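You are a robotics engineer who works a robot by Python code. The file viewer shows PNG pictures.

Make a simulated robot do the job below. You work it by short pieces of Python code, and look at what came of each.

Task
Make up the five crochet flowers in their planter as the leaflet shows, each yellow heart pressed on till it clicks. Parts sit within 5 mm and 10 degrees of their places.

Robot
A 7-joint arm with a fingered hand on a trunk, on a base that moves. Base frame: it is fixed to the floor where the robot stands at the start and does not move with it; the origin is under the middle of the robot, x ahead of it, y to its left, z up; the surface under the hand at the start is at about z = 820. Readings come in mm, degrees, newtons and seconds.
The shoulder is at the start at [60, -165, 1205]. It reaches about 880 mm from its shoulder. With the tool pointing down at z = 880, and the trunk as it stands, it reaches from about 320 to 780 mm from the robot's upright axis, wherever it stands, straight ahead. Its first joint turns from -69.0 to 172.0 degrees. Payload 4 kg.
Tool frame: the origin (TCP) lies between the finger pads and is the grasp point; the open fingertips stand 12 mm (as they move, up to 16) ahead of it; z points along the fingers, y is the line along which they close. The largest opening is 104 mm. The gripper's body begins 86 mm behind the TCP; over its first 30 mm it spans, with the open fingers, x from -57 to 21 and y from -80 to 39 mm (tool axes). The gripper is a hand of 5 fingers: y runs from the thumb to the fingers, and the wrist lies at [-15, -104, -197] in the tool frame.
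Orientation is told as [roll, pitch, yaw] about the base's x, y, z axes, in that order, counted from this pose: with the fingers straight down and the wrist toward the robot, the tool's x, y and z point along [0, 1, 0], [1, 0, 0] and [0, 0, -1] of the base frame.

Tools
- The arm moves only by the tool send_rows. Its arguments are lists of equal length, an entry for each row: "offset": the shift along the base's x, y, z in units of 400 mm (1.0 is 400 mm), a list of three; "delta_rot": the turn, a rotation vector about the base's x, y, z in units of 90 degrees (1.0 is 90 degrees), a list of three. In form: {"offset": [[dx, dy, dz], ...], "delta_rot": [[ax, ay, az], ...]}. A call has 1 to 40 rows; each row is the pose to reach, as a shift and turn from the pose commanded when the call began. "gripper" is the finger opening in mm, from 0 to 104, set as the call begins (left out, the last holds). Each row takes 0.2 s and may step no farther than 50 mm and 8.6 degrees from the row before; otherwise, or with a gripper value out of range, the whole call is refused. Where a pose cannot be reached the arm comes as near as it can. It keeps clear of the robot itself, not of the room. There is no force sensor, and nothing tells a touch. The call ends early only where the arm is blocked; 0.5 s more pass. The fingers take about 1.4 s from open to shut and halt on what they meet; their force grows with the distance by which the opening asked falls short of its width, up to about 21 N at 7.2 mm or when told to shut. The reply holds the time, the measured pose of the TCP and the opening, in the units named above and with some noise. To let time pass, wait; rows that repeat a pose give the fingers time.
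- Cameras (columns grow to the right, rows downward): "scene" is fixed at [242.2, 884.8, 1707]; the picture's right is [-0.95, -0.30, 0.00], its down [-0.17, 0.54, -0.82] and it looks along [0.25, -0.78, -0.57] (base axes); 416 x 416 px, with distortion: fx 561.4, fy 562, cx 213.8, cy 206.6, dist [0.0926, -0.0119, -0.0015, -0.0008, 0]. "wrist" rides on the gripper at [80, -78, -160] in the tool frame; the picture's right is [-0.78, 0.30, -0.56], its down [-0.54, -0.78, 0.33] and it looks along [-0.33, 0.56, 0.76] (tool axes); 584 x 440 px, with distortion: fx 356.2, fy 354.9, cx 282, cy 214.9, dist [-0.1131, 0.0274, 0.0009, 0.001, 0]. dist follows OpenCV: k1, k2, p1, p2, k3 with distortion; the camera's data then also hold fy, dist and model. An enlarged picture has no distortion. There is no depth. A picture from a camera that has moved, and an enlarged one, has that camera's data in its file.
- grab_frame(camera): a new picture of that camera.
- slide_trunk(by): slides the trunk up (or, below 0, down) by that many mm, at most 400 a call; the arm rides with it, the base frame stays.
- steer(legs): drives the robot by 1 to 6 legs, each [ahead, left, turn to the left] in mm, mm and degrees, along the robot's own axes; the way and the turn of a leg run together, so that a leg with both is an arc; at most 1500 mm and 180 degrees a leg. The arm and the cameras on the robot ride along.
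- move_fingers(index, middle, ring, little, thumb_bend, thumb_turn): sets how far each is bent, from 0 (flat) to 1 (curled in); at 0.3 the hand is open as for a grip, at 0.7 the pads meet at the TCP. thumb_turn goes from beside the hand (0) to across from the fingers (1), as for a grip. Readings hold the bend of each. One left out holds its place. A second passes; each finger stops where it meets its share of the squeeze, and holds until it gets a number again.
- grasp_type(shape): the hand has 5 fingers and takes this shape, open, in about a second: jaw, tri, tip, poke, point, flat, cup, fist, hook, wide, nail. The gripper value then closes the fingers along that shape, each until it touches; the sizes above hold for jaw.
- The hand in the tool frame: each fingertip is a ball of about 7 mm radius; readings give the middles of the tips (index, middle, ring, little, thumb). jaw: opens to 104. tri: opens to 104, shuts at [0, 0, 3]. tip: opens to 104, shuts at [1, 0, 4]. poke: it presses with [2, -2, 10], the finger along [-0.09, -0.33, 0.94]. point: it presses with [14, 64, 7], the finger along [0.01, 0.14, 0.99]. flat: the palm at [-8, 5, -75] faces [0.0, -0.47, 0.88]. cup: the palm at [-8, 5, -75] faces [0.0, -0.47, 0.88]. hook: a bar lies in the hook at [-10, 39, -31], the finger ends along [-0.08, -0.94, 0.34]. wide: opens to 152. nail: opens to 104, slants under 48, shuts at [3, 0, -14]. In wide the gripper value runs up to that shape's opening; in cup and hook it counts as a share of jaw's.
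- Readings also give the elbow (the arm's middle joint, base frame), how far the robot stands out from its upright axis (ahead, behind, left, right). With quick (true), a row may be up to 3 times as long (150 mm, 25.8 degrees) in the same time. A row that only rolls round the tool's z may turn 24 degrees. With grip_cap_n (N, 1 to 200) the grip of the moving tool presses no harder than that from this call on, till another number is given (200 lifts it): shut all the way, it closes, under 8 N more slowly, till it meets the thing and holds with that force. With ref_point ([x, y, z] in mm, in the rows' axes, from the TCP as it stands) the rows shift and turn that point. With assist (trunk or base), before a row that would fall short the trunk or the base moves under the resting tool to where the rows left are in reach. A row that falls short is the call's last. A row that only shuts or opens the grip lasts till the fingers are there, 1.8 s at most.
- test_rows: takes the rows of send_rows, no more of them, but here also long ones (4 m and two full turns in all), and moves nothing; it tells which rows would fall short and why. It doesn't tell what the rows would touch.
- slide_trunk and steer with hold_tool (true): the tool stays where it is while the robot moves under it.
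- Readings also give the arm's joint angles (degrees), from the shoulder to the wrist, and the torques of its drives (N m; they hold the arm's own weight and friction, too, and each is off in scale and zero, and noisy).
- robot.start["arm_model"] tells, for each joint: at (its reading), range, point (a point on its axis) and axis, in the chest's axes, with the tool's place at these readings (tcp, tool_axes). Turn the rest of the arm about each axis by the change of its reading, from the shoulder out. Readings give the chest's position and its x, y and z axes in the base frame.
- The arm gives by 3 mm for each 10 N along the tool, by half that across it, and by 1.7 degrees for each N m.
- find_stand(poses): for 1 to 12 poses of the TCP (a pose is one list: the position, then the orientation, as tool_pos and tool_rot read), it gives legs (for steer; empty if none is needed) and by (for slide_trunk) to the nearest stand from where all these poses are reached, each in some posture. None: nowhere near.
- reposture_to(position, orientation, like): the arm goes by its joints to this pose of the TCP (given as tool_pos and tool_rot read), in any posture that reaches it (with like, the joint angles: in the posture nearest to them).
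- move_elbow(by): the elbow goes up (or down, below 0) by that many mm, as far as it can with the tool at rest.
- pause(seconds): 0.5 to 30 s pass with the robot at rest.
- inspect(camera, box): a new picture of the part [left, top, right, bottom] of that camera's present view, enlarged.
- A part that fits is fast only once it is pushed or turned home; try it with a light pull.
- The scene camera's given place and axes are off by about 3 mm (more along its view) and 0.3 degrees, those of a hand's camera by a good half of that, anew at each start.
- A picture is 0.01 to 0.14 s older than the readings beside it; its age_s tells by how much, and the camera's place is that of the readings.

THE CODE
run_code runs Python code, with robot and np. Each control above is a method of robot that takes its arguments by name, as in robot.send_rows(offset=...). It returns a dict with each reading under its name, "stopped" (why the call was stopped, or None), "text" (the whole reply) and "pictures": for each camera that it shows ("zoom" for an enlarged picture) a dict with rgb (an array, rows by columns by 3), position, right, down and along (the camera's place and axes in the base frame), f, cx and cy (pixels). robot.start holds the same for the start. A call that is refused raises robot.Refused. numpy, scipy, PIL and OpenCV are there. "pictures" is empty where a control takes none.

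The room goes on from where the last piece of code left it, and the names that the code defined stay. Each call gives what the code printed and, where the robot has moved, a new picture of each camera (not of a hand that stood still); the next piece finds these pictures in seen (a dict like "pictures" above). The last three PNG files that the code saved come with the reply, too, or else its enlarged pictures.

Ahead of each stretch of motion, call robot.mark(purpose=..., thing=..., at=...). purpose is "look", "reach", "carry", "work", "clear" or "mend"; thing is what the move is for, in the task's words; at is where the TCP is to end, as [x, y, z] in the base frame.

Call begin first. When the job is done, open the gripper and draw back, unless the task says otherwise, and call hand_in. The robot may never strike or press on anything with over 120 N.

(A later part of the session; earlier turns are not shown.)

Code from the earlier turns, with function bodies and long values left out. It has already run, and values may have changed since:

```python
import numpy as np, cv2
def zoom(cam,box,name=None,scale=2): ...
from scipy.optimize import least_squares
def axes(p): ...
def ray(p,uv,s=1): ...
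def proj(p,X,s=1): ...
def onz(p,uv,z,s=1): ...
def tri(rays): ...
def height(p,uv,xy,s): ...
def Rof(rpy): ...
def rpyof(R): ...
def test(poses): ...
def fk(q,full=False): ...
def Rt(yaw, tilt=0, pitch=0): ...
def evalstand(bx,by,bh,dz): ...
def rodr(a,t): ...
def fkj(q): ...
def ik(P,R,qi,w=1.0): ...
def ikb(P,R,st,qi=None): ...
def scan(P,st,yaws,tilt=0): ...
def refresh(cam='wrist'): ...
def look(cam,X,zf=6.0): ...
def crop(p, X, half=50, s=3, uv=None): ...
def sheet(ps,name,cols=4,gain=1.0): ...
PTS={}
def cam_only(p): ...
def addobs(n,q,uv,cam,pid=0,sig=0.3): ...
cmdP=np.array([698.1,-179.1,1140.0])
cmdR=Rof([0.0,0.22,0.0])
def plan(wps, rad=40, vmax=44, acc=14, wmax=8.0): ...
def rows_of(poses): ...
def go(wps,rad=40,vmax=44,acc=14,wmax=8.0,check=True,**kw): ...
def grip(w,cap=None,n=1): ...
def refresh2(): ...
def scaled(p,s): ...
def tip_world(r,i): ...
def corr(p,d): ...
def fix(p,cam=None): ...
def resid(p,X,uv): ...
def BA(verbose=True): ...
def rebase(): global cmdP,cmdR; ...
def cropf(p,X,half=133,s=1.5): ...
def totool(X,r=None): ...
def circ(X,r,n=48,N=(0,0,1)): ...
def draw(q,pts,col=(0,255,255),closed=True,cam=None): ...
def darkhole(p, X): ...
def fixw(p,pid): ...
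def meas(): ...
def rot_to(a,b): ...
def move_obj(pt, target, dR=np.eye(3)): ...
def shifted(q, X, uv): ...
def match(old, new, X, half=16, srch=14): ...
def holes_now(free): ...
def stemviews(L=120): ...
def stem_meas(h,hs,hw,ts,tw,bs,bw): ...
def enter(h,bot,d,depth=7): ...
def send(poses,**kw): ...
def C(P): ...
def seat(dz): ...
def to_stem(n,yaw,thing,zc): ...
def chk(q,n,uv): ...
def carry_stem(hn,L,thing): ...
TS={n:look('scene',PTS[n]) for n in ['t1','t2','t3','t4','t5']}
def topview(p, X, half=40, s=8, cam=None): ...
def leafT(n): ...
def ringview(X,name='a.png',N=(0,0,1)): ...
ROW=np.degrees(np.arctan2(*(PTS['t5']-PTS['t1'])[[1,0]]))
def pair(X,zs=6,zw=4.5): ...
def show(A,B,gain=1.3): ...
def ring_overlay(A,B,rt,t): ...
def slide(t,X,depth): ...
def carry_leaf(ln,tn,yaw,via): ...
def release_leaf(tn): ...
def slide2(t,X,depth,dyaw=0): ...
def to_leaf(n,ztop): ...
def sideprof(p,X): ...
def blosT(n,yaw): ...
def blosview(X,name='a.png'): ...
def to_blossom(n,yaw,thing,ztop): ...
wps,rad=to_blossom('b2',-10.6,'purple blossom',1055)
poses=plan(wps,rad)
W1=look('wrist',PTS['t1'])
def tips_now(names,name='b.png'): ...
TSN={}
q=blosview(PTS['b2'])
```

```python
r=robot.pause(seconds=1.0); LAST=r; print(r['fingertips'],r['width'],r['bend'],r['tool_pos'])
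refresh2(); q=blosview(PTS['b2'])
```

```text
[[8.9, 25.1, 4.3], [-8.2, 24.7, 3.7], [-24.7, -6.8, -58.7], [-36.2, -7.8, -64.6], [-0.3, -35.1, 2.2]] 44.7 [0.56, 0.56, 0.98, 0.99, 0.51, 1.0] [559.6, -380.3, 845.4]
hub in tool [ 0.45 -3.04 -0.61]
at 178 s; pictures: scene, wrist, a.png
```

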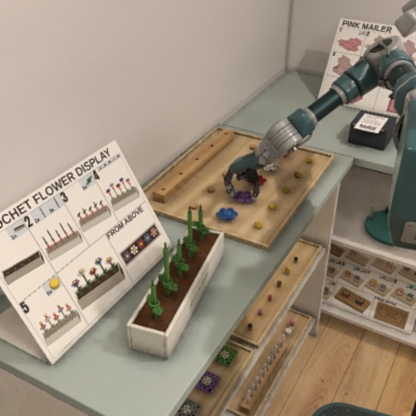

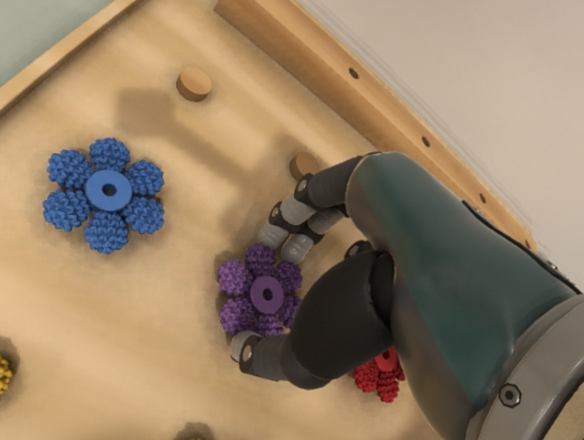

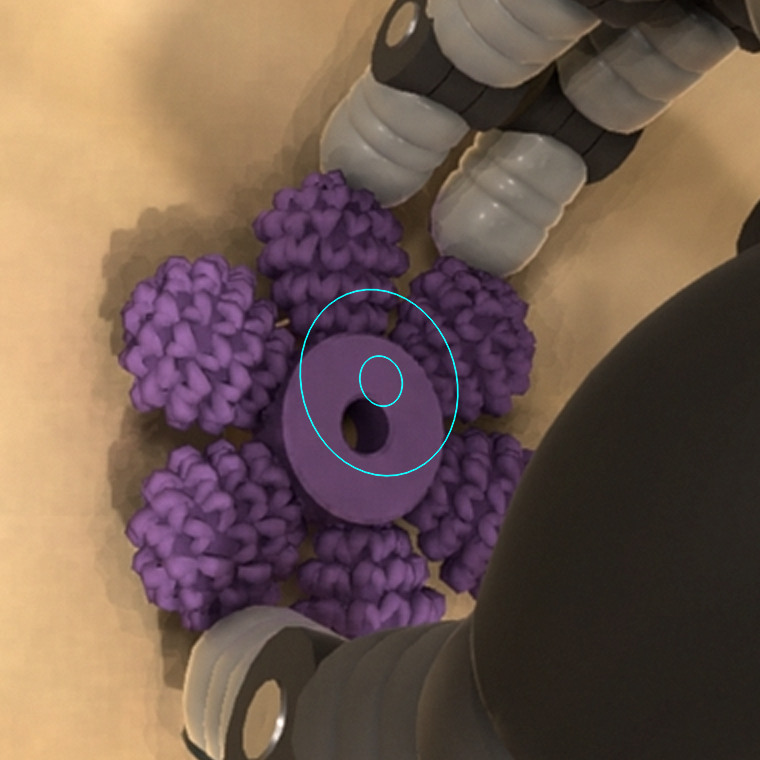

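```python
def hub_tool(q,uv,n):
    X=onz(fix(q),uv,PTS[n][2]); t=totool(X); print('hub in tool',t); return t
def blos_overlay(A,B,ht,t):
    P,R=meas(); X=P+R@np.array(ht); N=-R[:,2]
    for q in (A,B):
        draw(q,circ(X,10.4,N=N)); draw(q,t,(255,0,0)); draw(q,np.array([t-[0,0,16],t-[0,0,45]]),(255,0,0),closed=False)
    print('hub top',X,'diff',X-t); return X
def carry_blossom(ht,tn,yaw,thing,gap=4):
    t=PTS[tn]; R=Rt(yaw); T=t+[0,0,8+gap]-R@ht; y0=rpyof(cmdR)[2]
    robot.mark(purpose='carry',thing=thing,at=(T-[0,0,18+gap]).tolist())
    top=max(1052,T[2]+14) if tn!='t5' else 1015
    go([(cmdP+[0,0,45],cmdR),([T[0]-5,-215,top],Rt((y0+yaw)/2)),(C([T[0],T[1],top+2]),R),(C(T),R,14)],rad=[25,70,12],acc=12)
    refresh2(); A,B=pair(t+[0,0,-2],6,3.3); X=blos_overlay(A,B,ht,t); show(A,B); return X,A,B
HT=hub_tool(q,(366,427),'b2')
OFF=np.array([1.0,-0.7,2.4])
X,A_,B_=carry_blossom(HT,'t1',ROW+90,'purple blossom')
```

```text
hub in tool [ 0.26 -8.72 -0.57]
t 183.0 rows 21 stopped None pos [603.0, 155.8, 997.6] rot [0.1, 0.1, -1.3] err [ 1.84 -1.39  2.  ] [0.1  0.1  0.19] w 44.4 
  q [91.3, -6.5, -92.6, 83.8, -125.5, 88.7, -87.3] tq [18.84, 1.23, 6.68, 0.06, -0.95, -0.02, 0.0] 
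  tips [[8.0, 24.6, 3.7], [-8.2, 24.7, 3.7], [-25.5, -6.3, -62.4], [-35.9, -6.1, -68.9], [-0.3, -35.1, 2.2]]
hub top [594.29 156.25 998.19] diff [ 0.83 -0.72 11.61]
at 183 s; pictures: scene, wrist, a.png
```

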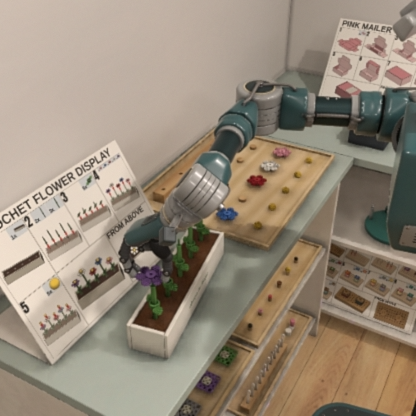

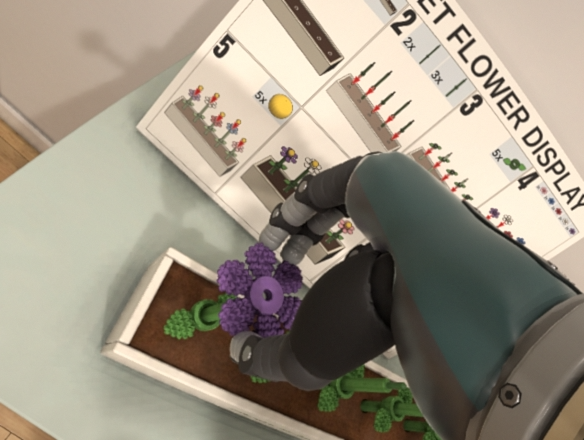

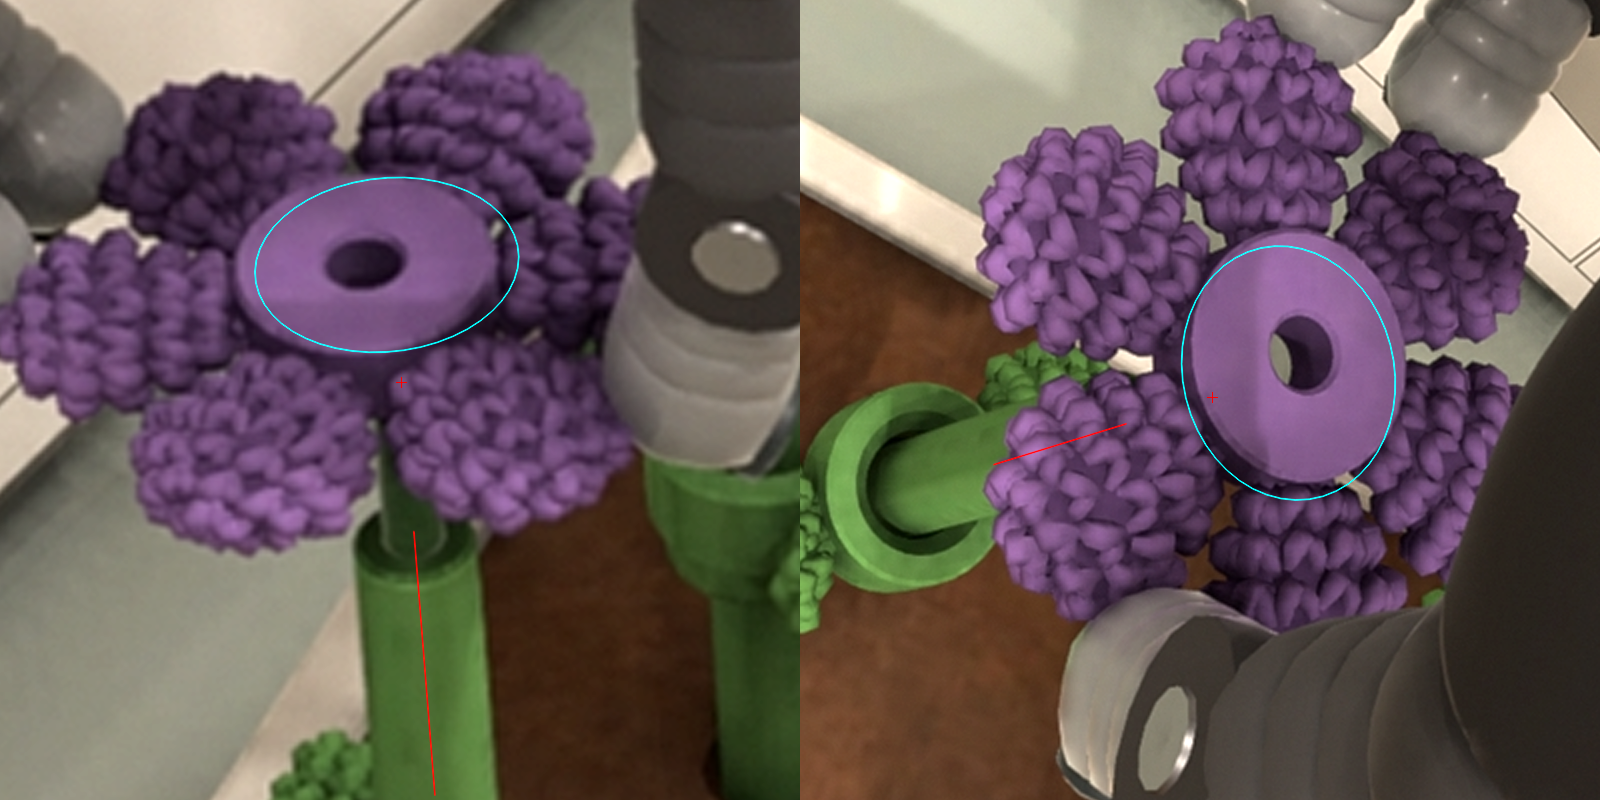

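```python
def hub_meas(us,uw,ht,tn):
    P,R=meas(); t=PTS[tn]; X,e=tri([ray(A_,us),ray(B_,uw)]); z=(P+R@ht)[2]
    print('tri',X-t,e,'| at kept height: scene',onz(A_,us,z)-t,'wrist',onz(B_,uw,z)-t)
    zz=(z+X[2])/2; Xm=(onz(A_,us,zz)+onz(B_,uw,zz))/2; print('use',Xm-t,'tool',totool(Xm)); return Xm
Xh=hub_meas((365,263),(503,355),HT,'t1')
```

```text
tri [ 3.44 -2.37  9.56] [0.06, 0.06] | at kept height: scene [ 2.49 -0.28 11.61] wrist [ 2.51 -1.34 11.61]
use [ 2.97 -1.59 10.59] tool [-0.57 -6.56  0.45]
at 183 s; pictures: none, as the robot has not moved
```

```python
def start_on(tn,dxy,ztop_now,ztop_to=4.0):
    d=np.r_[-np.array(dxy,float),0]; dz=ztop_now-ztop_to; P=cmdP.copy()
    a=max(0,ztop_now-10.5)
    poses=[(P+d+[0,0,-a],cmdR)]+[(P+d+[0,0,-a-(dz-a)*f],cmdR) for f in (0.25,0.6,1.0)]
    send(poses); refresh2()
    A,B=pair(PTS[tn]+[0,0,-4],6,3.3); X=blos_overlay(A,B,HT,PTS[tn]); show(A,B); return X,A,B
HT=totool(PTS['t1']+[2.8,-1.1,11.2])
X,A_,B_=start_on('t1',(2.8,-1.1),11.2)
```

```text
t 184.1 rows 4 stopped None pos [598.7, 158.1, 990.5] rot [0.1, 0.0, -1.3] err [ 0.34 -0.19  2.1 ] [ 0.1  -0.    0.19] w 44.4 
  q [90.8, -6.9, -93.3, 83.9, -126.0, 88.5, -86.4] tq [18.72, 0.35, 6.48, -0.22, -0.89, -0.01, 0.01] 
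  tips [[8.0, 24.6, 3.7], [-8.2, 24.7, 3.7], [-25.5, -6.3, -62.4], [-35.9, -6.1, -68.9], [-0.3, -35.1, 2.2]]
hub top [591.96 158.17 990.66] diff [-1.5   1.2   4.09]
at 184 s; pictures: scene, wrist, a.png
```

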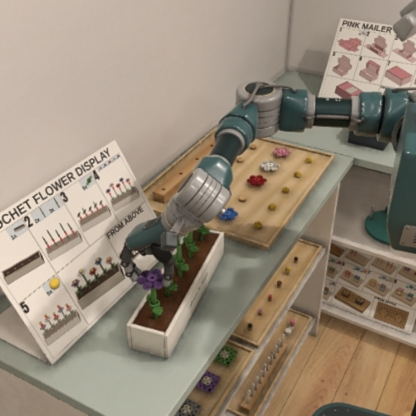

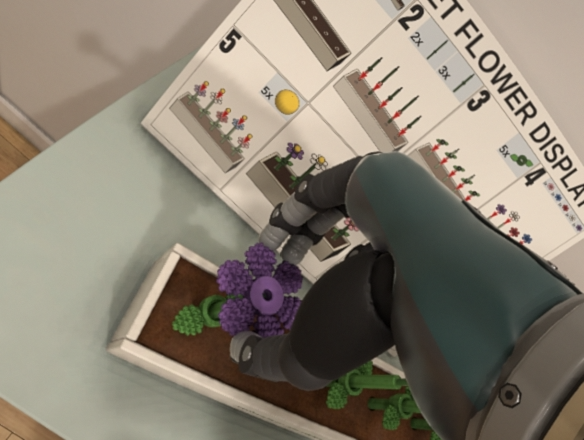

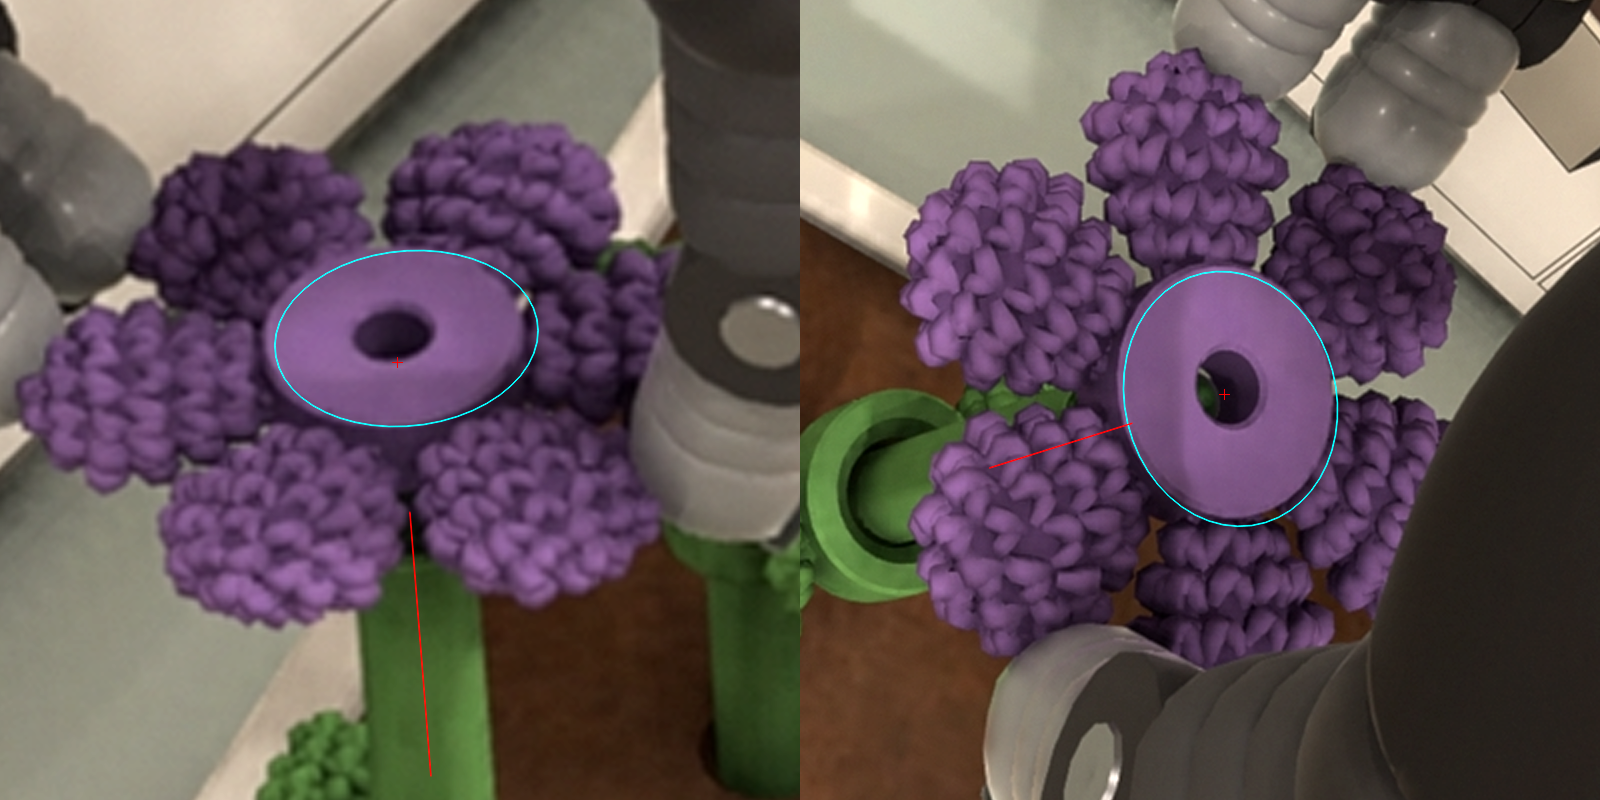

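```python
def finish_blossom(tn,X,thing,dxy=(0,0)):
    dz=X[2]-PTS[tn][2]+8.3
    go([(cmdP+[dxy[0],dxy[1],-dz],cmdR,5)],acc=8)
    robot.mark(purpose='clear',thing=thing,at=(cmdP+[0,0,60]).tolist())
    grip(70); refresh2()
    A,B=pair(PTS[tn]+[0,0,-10],6,3.3)
    for q in (A,B): draw(q,circ(PTS[tn]-[0,0,7.5],10.4)); draw(q,PTS[tn],(255,0,0))
    show(A,B)
finish_blossom('t1',X,'purple blossom',(0.4,-0.4))
```

```text
t 185.3 rows 3 stopped None pos [599.4, 157.8, 978.4] rot [0.1, 0.0, -1.3] err [ 0.64 -0.09  2.39] [ 0.1  -0.    0.19] w 44.4 
  q [89.9, -6.7, -94.3, 84.1, -126.8, 87.8, -85.8] tq [17.96, 0.95, 6.19, -0.08, -0.95, -0.05, -0.01] 
  tips [[8.0, 24.6, 3.7], [-8.2, 24.7, 3.7], [-25.5, -6.3, -62.4], [-35.9, -6.1, -68.9], [-0.3, -35.1, 2.2]]
t 186.8 rows 1 stopped None pos [599.6, 157.6, 977.9] rot [0.1, 0.0, -1.3] err [ 0.84 -0.29  1.89] [ 0.1  -0.    0.19] w 69.1 
  q [89.9, -6.7, -94.3, 84.1, -126.8, 87.8, -85.7] tq [18.81, 0.49, 6.81, 0.28, -0.83, 0.04, -0.01] 
  tips [[9.2, 41.4, 3.8], [-8.2, 41.5, 4.8], [-25.0, -6.5, -58.5], [-35.9, -7.3, -61.8], [-0.6, -43.3, 2.0]]
at 187 s; pictures: scene, wrist, a.png
```

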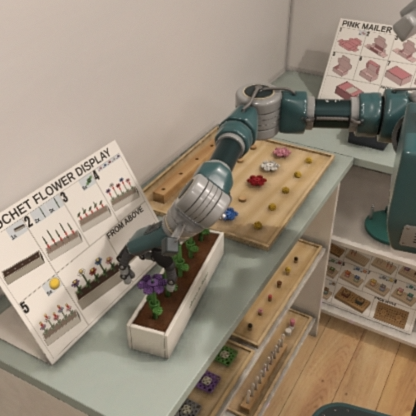

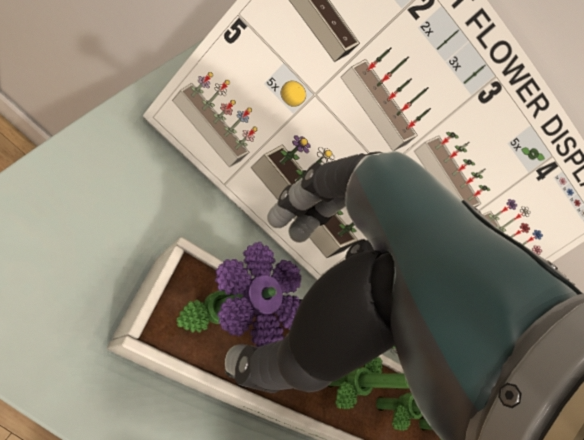

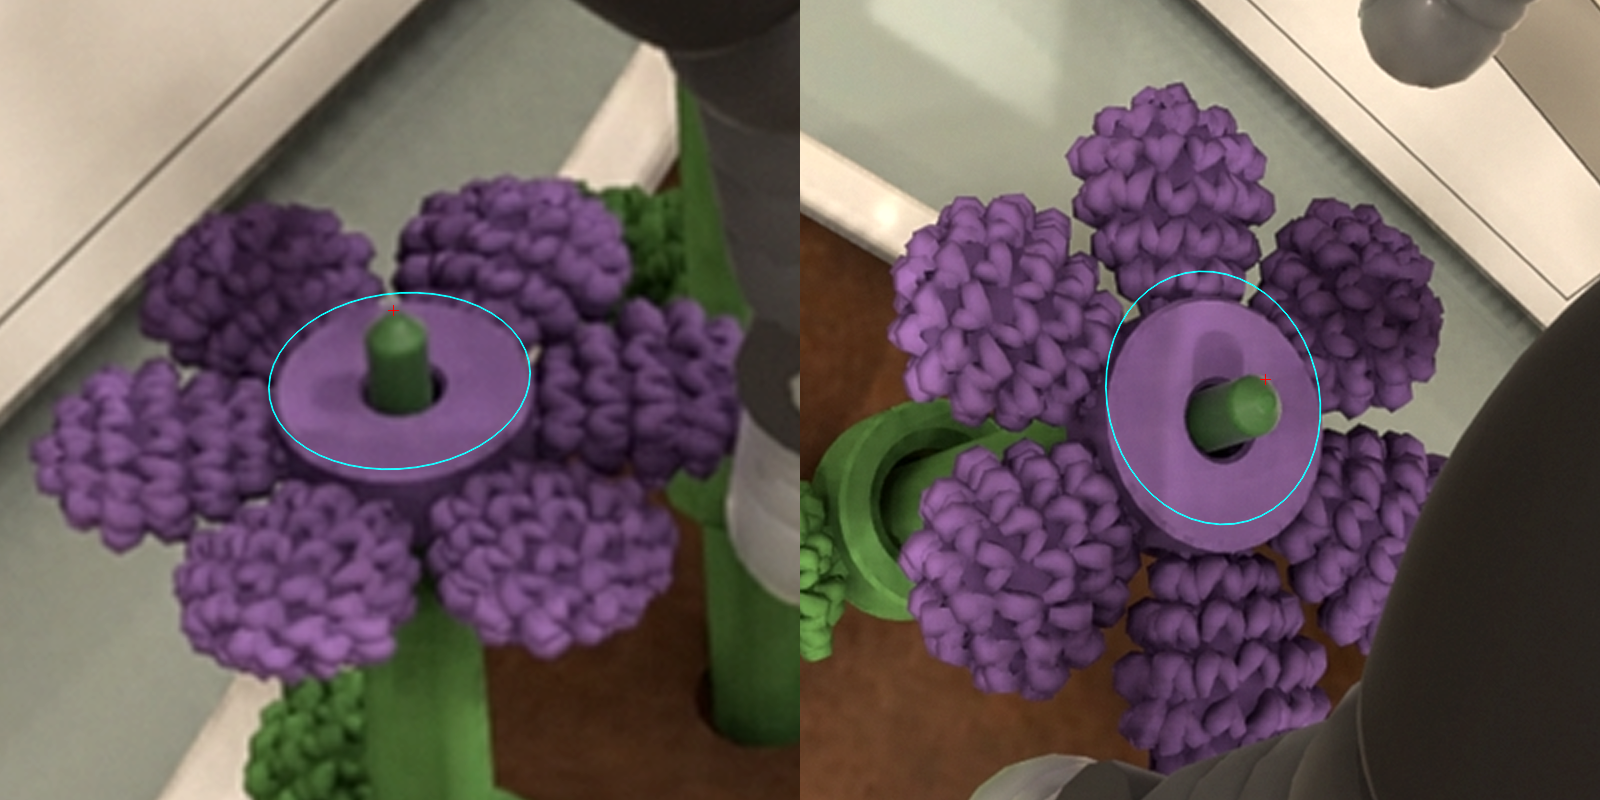

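```python
def blosT(n,yaw):
    b=PTS[n]; return np.array([b[0],b[1],846.3])-Rt(yaw)@np.array([0,-3.5,0])
wps,rad=to_blossom('b3',-10.6,'red blossom',1055)
go(wps,rad,gripper=74); refresh2(); q=blosview(PTS['b3'])
```

```text
t 192.0 rows 21 stopped None pos [543.3, -473.2, 843.4] rot [-0.1, 0.6, -10.1] err [ 1.52 -0.72 -0.5 ] [0.01 0.61 0.5 ] w 73.7 
  q [68.4, 87.2, -97.3, 110.6, -137.3, 38.3, -120.4] tq [8.89, 5.32, 6.27, 1.23, -0.51, -0.35, -0.01] 
  tips [[8.7, 43.6, 4.0], [-9.0, 43.9, 3.8], [-25.0, -6.6, -54.8], [-35.9, -7.3, -61.8], [-0.1, -44.8, 3.9]]
hub in tool [-0.05 -4.04 -2.58]
at 192 s; pictures: scene, wrist, a.png
```

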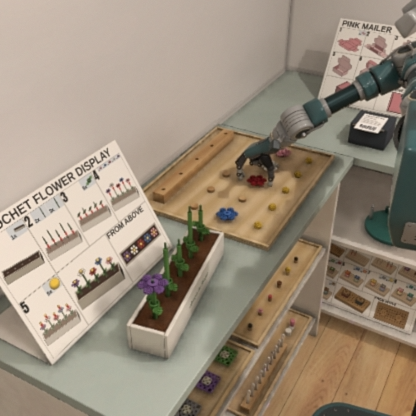

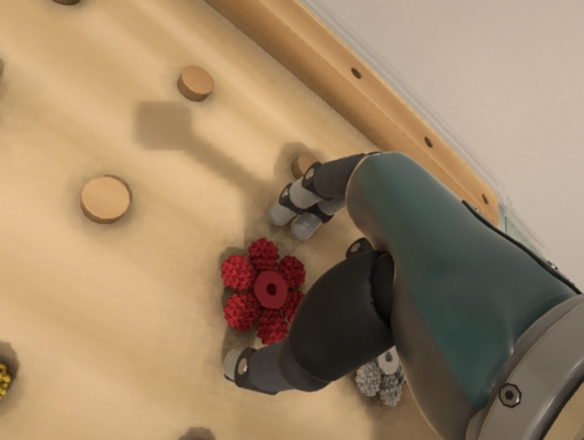

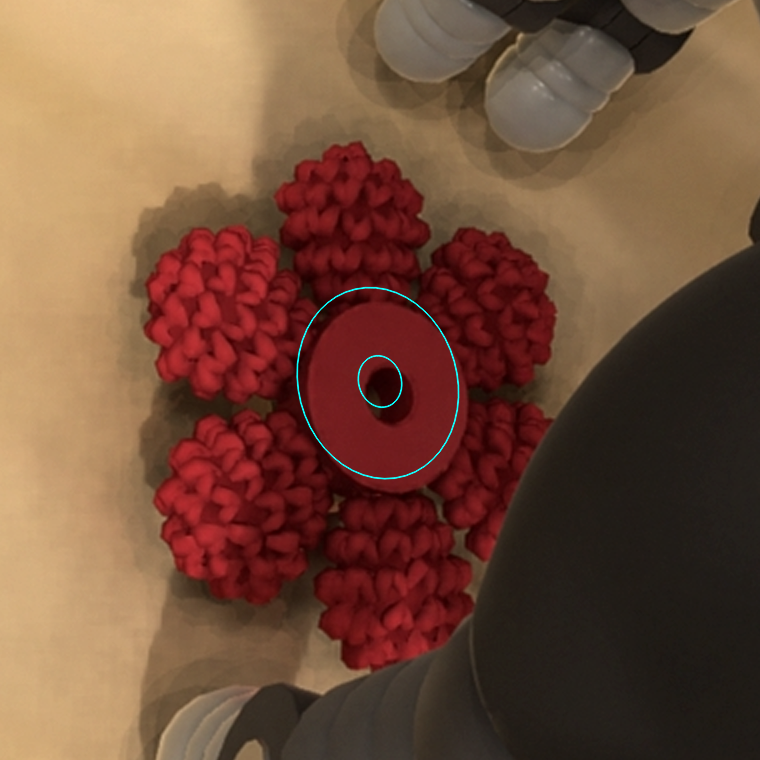

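```python
t0=hub_tool(q,(390,396),'b3')
def close_adj(dtool,cap=8):
    d=cmdR@np.array(dtool,float); P=cmdP+d
    send([(P,cmdR)]*4,gripper=0,grip_cap_n=cap)
close_adj([-1.0,0,-2.2]); refresh2(); q=blosview(PTS['b3'])
```

```text
hub in tool [-1.85 -4.96 -2.57]
t 193.3 rows 4 stopped None pos [543.1, -475.1, 847.6] rot [-0.1, 0.5, -10.1] err [ 1.5  -1.63  1.5 ] [-0.01  0.51  0.5 ] w 46.8 
  q [68.7, 87.5, -96.9, 110.7, -136.5, 38.5, -121.3] tq [8.75, 5.45, 5.96, 1.21, -0.28, -0.29, -0.1] 
  tips [[9.2, 29.3, 4.3], [-8.7, 28.8, 4.0], [-25.0, -6.6, -54.8], [-35.9, -7.3, -61.8], [0.1, -33.3, 2.8]]
hub in tool [ 1.86 -4.14  1.61]
at 193 s; pictures: scene, wrist, a.png
```

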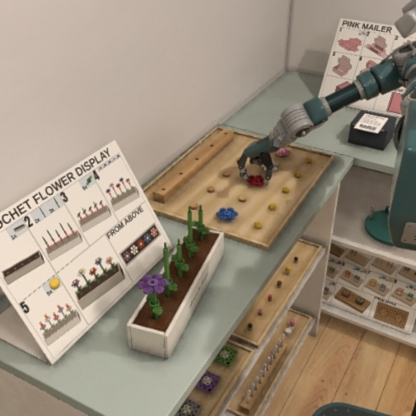

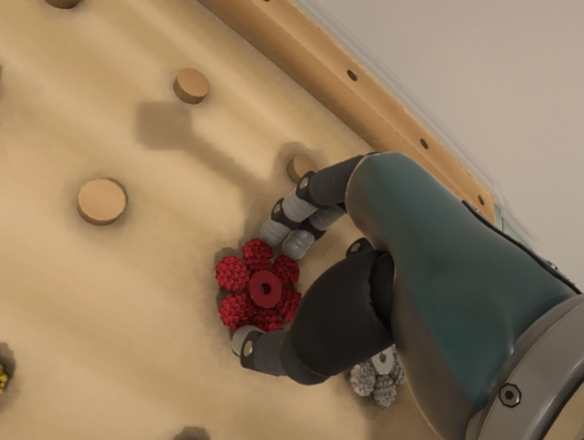

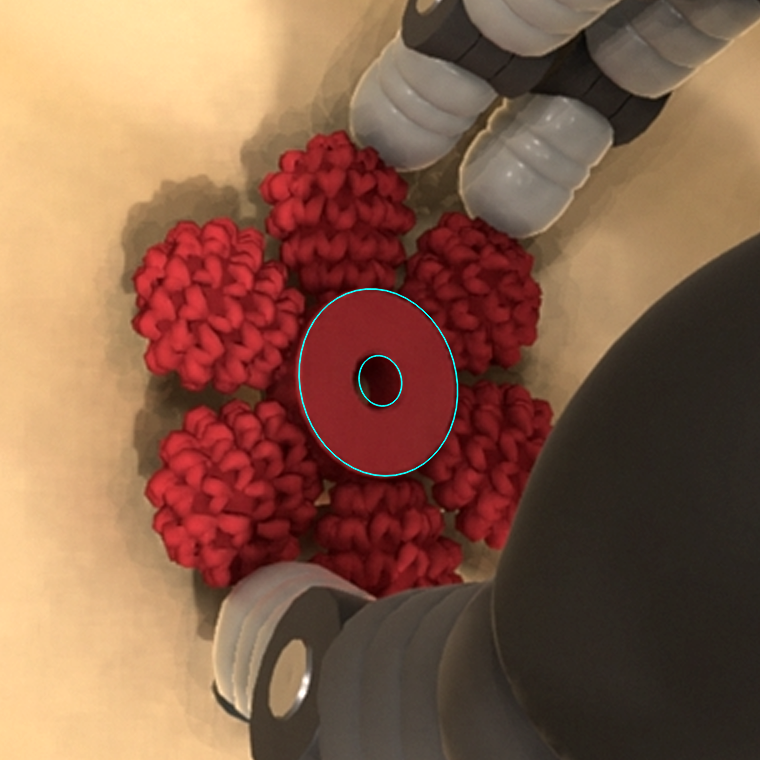

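```python
r=robot.pause(seconds=0.6); LAST=r; print(r['fingertips'],r['width'],r['tool_pos'])
refresh2(); q=blosview(PTS['b3'])
a=fix(scaled(look('scene',PTS['b3']+[0,0,10]),2)); draw(a,circ(PTS['b3'],10.4))
for i in (0,1,4): draw(a,tip_world(LAST,i),(255,0,0))
sheet([a],'b.png',gain=1.3)
```

```text
[[9.2, 29.3, 4.3], [-9.1, 29.1, 4.1], [-25.1, -6.2, -59.3], [-36.5, -6.9, -65.9], [-0.3, -31.1, 3.1]] 43.6 [543.1, -475.0, 848.0]
hub in tool [ 1.77 -4.12  2.01]
at 194 s; pictures: scene, wrist, a.png, b.png
```

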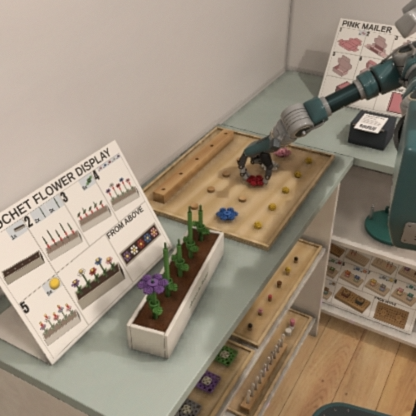

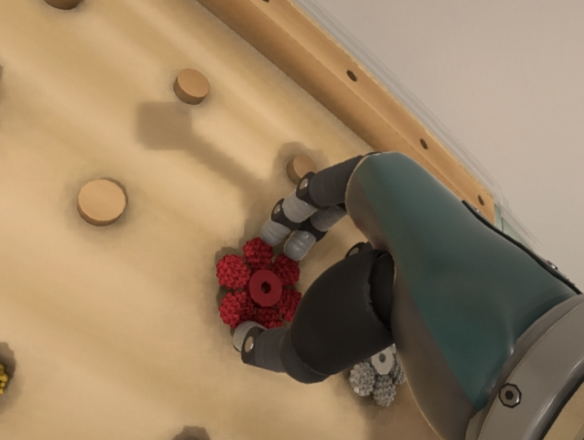

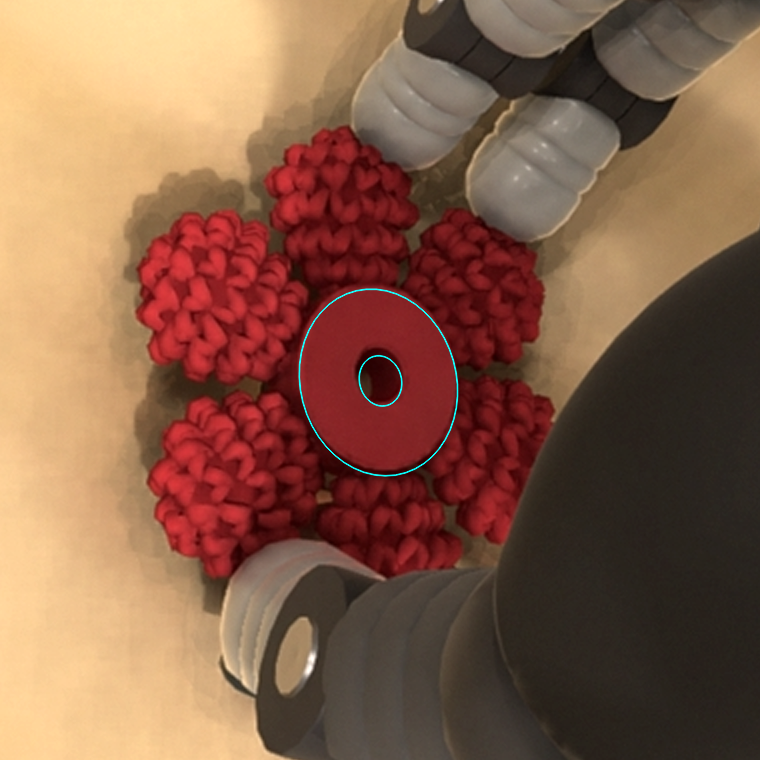

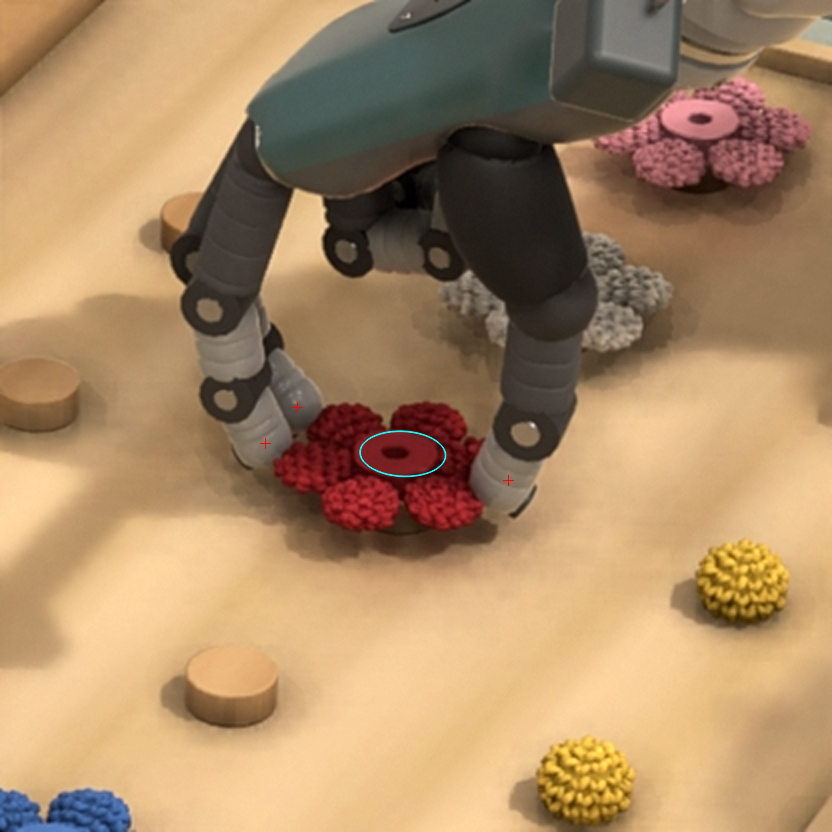

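```python
HT=hub_tool(q,(380,374),'b3'); HT=HT+(np.array([81,-78,-160.])-HT)*0.006; print(HT)
X,A_,B_=carry_blossom(HT,'t3',ROW+90,'red blossom')
```

```text
hub in tool [ 2.05 -3.47  2.  ]
[ 2.52 -3.92  1.03]
t 198.4 rows 20 stopped None pos [594.9, 21.9, 1001.3] rot [-0.1, 0.2, -1.0] err [ 2.22 -1.63  4.11] [-0.1   0.2   0.49] w 38.8 
  q [90.8, 15.9, -91.6, 107.1, -126.7, 90.2, -87.4] tq [18.97, 0.92, 6.98, -0.2, -0.75, -0.1, -0.04] 
  tips [[8.3, 24.4, 4.4], [-8.5, 26.4, 3.2], [-24.9, -3.8, -66.0], [-36.9, -5.9, -69.9], [0.8, -28.2, 3.1]]
hub top [ 591.02   24.49 1000.28] diff [ 1.2  -0.97 13.72]
at 198 s; pictures: scene, wrist, a.png
```

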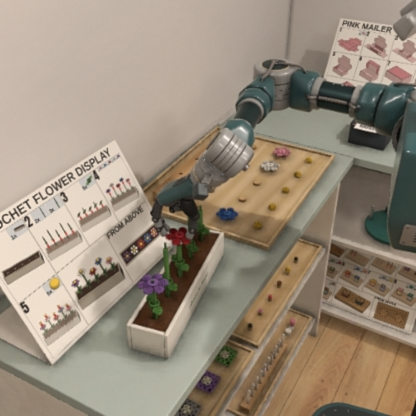

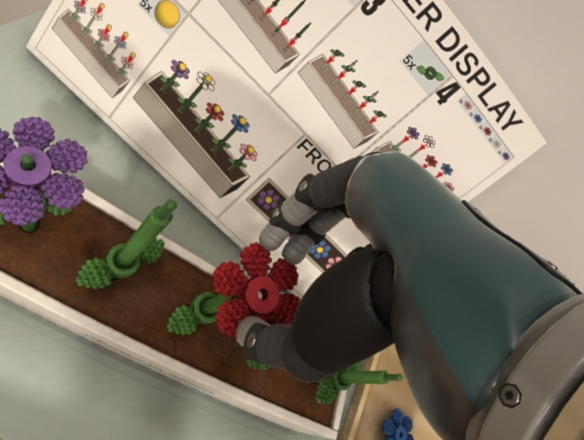

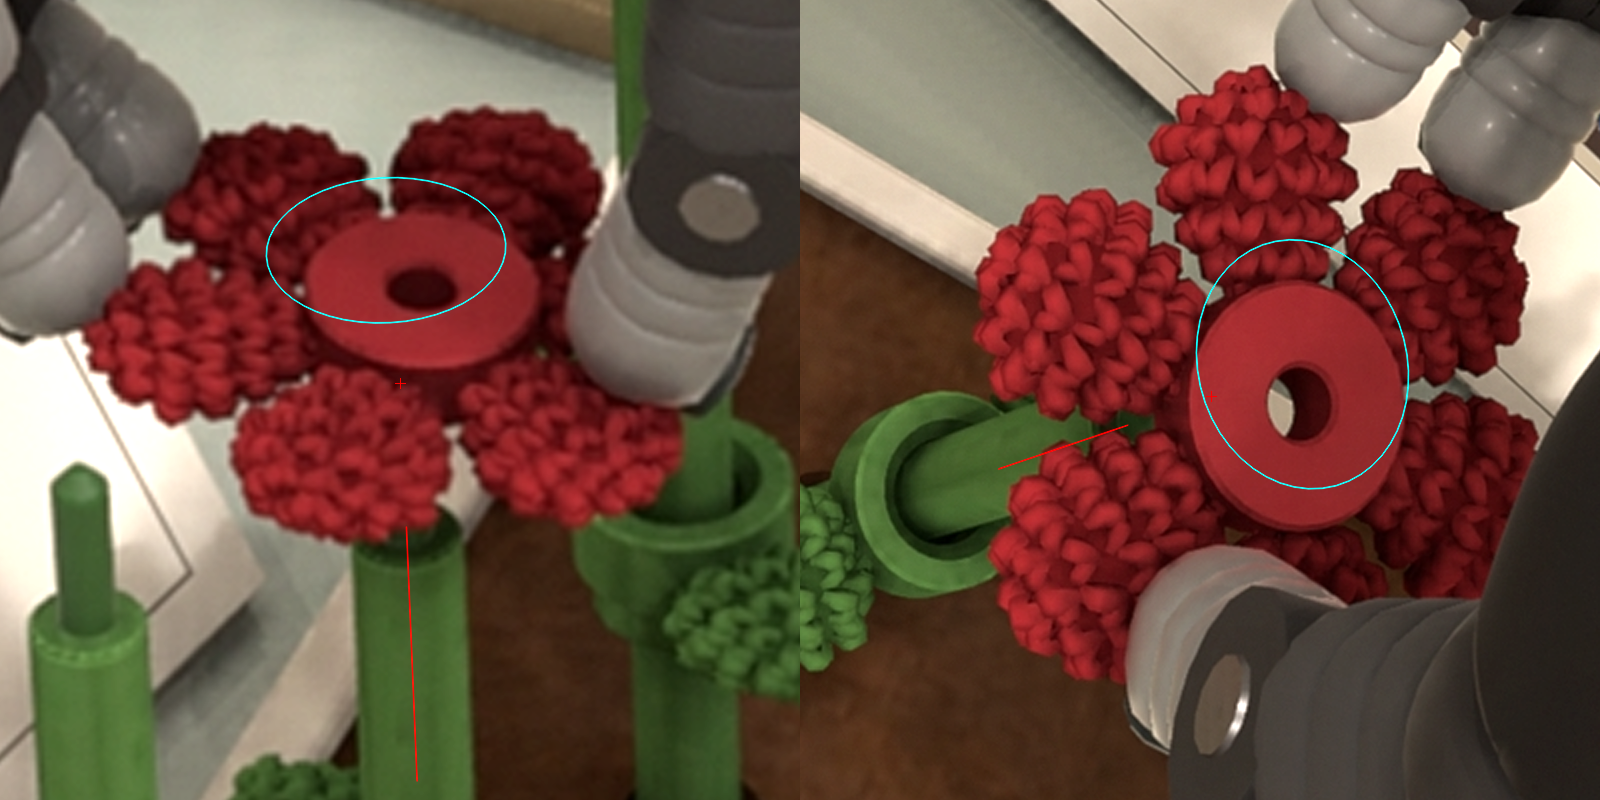

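```python
t=PTS['t3']; Xh,e=tri([ray(A_,(422,288)),ray(B_,(503,404))]); print(Xh-t,e,totool(Xh))
for dz in (7,8,9,10,11,12): print(dz,onz(A_,(422,288),t[2]+dz)-t,onz(B_,(503,404),t[2]+dz)-t)
# pose of the hub's rim from both pictures
def rimfit(ptsA,ptsB,X0):
    def f(x):
        X=x[:3]; N=np.array([x[3],x[4],1]); N/=np.linalg.norm(N); out=[]
        for q,pts in ((A_,ptsA),(B_,ptsB)):
            for uv in pts:
                o,d=ray(q,uv); P=o+d*((X-o)@N)/(d@N); out.append(np.linalg.norm(P-X)-10.3)
        return out
    s=least_squares(f,np.r_[X0,0,0]); print('rim',s.x[:3]-t,np.degrees(s.x[3:]),np.round(s.fun,2)); return s.x
rimfit([(305,290),(538,290),(420,212),(420,368),(340,345),(505,342),(340,233),(505,233)],[(400,400),(608,405),(492,282),(512,526),(425,320),(575,318),(435,490),(585,490)],Xh)
```

```text
[ 0.24 -5.5   6.64] [0.49, 0.49] [-2.01 -4.78  8.13]
7 [-0.48 -4.89  7.  ] [ 0.62 -5.36  7.  ]
8 [-0.97 -3.68  8.  ] [ 0.2  -4.87  8.  ]
9 [-1.45 -2.47  9.  ] [-0.22 -4.38  9.  ]
10 [-1.94 -1.26 10.  ] [-0.64 -3.89 10.  ]
11 [-2.42 -0.05 11.  ] [-1.05 -3.4  11.  ]
12 [-2.91  1.17 12.  ] [-1.47 -2.91 12.  ]
rim [ 0.79 -6.29  5.78] [-3.77  2.92] [-0.73  0.52 -0.31  0.31 -0.28  0.35 -0.64  0.47 -0.25  0.12  0.81 -0.43  0.33  0.72 -0.58  0.01]
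at 198 s; pictures: none, as the robot has not moved
```

```python
RF={n:cropf(look('wrist',PTS[n]),PTS[n],100,2) for n in ['t1','t2','t5']}
sheet(list(RF.values()),'a.png',3,1.2)
for n in RF: print(n,proj(fix(RF[n]),PTS[n]))
sheet([scaled(look('scene',PTS['t3']+[0,0,15],5),2.5)],'b.png',gain=1.3)
```

```text
t1 [201.44 201.24]
t2 [199.86 199.91]
t5 [201.29 201.2 ]
at 198 s; pictures: a.png, b.png
```

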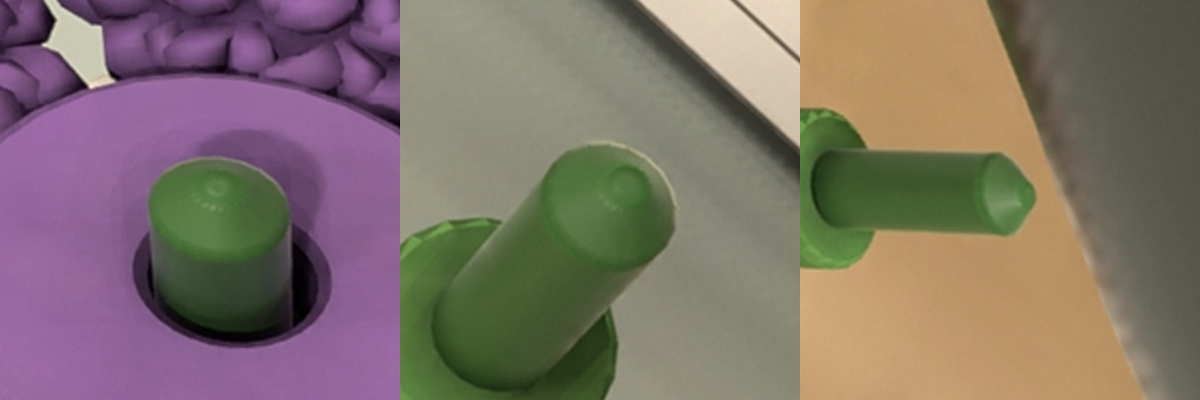

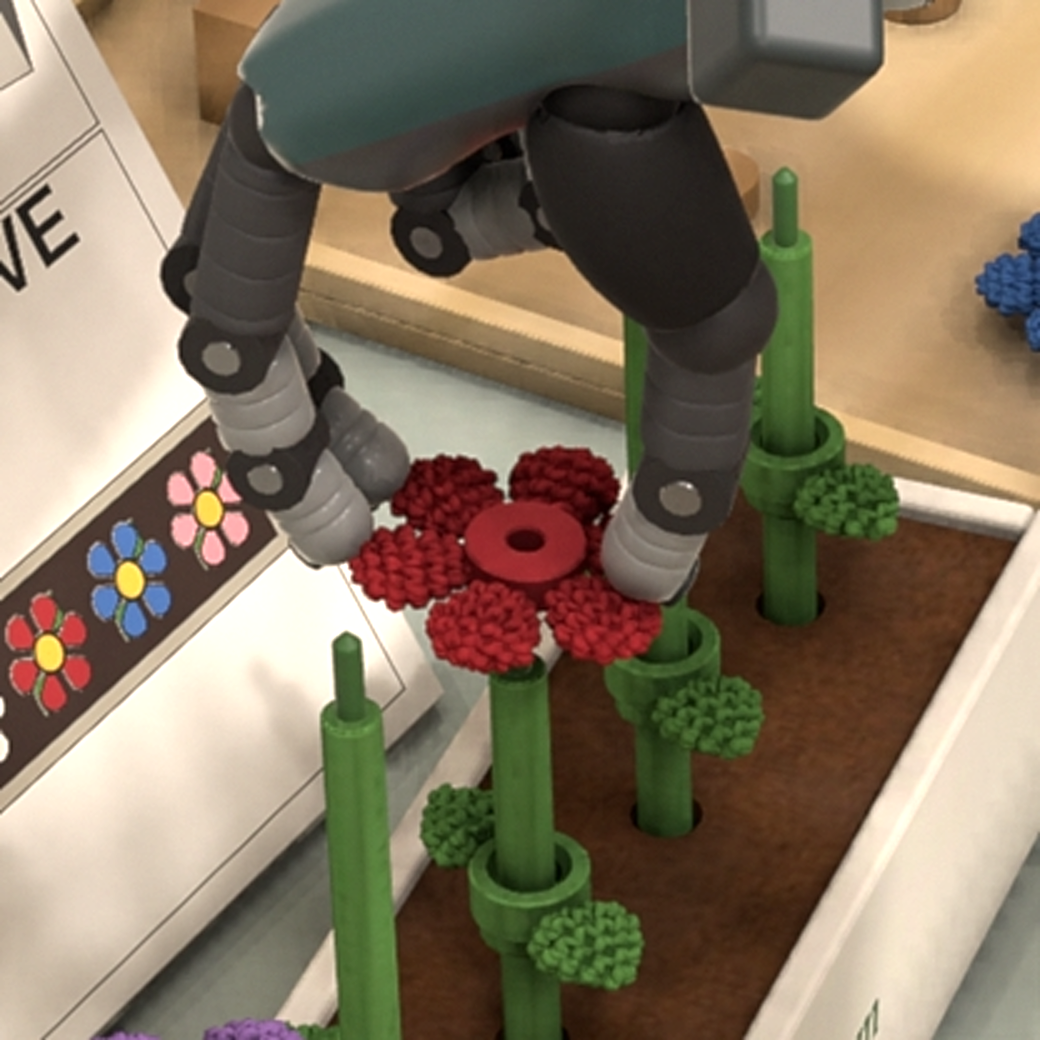

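```python
def refit_wrist(pairs):
    # small pose change of the present wrist view so that the known pins fall where they are seen
    def f(dl): return np.concatenate([resid(corr(fix(q),dl),X,uv)/0.15 for q,X,uv in pairs]+[dl/[1,1,1,.2,.2,.2]])
    s=least_squares(f,np.zeros(6)); print('refit',s.x,np.round(s.fun[:-6]*0.15,2)); return s.x
dl=refit_wrist([(RF['t1'],PTS['t1'],(219,183)),(RF['t2'],PTS['t2'],(227,184)),(RF['t5'],PTS['t5'],(228,196))])
B2=corr(B_,dl)
Xh,e=tri([ray(A_,(422,288)),ray(B2,(503,404))]); print(Xh-t,e,totool(Xh))
for dz in (7,8,9,10): print(dz,onz(A_,(422,288),t[2]+dz)-t,onz(B2,(503,404),t[2]+dz)-t)
```

```text
refit [-0.88  0.4   0.81 -0.08 -0.13 -0.01] [-0.01 -0.06  0.    0.06  0.03 -0.01]
[-0.93 -3.73  7.96] [0.02, 0.02] [-0.27 -5.98  6.8 ]
7 [-0.48 -4.89  7.  ] [-0.51 -4.2   7.  ]
8 [-0.97 -3.68  8.  ] [-0.92 -3.72  8.  ]
9 [-1.45 -2.47  9.  ] [-1.34 -3.23  9.  ]
10 [-1.94 -1.26 10.  ] [-1.75 -2.74 10.  ]
at 198 s; pictures: none, as the robot has not moved
```

```python
HT=totool(Xh); P=cmdP.copy(); d=np.array([0.9,3.6,0])
send([(P+d*0.6,cmdR),(P+d,cmdR),(P+d+[0,0,-1.5],cmdR),(P+d+[0,0,-3.5],cmdR)]); refresh2()
A_,B_=pair(t+[0,0,-4],6,3.3); X=blos_overlay(A_,B_,HT,t); show(A_,B_)
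```

```text
t 200.1 rows 4 stopped None pos [595.2, 25.8, 995.2] rot [-0.1, 0.2, -1.0] err [ 1.62 -1.33  1.51] [-0.1   0.2   0.49] w 38.8 
  q [90.4, 15.3, -92.0, 106.5, -127.2, 89.9, -87.2] tq [18.48, 1.04, 6.65, 0.29, -0.91, -0.04, 0.03] 
  tips [[8.3, 24.4, 4.4], [-8.5, 26.4, 3.2], [-24.9, -3.8, -66.0], [-36.9, -5.9, -69.9], [0.8, -28.2, 3.1]]
hub top [589.19  25.62 988.42] diff [-0.63  0.17  1.86]
at 200 s; pictures: scene, wrist, a.png
```

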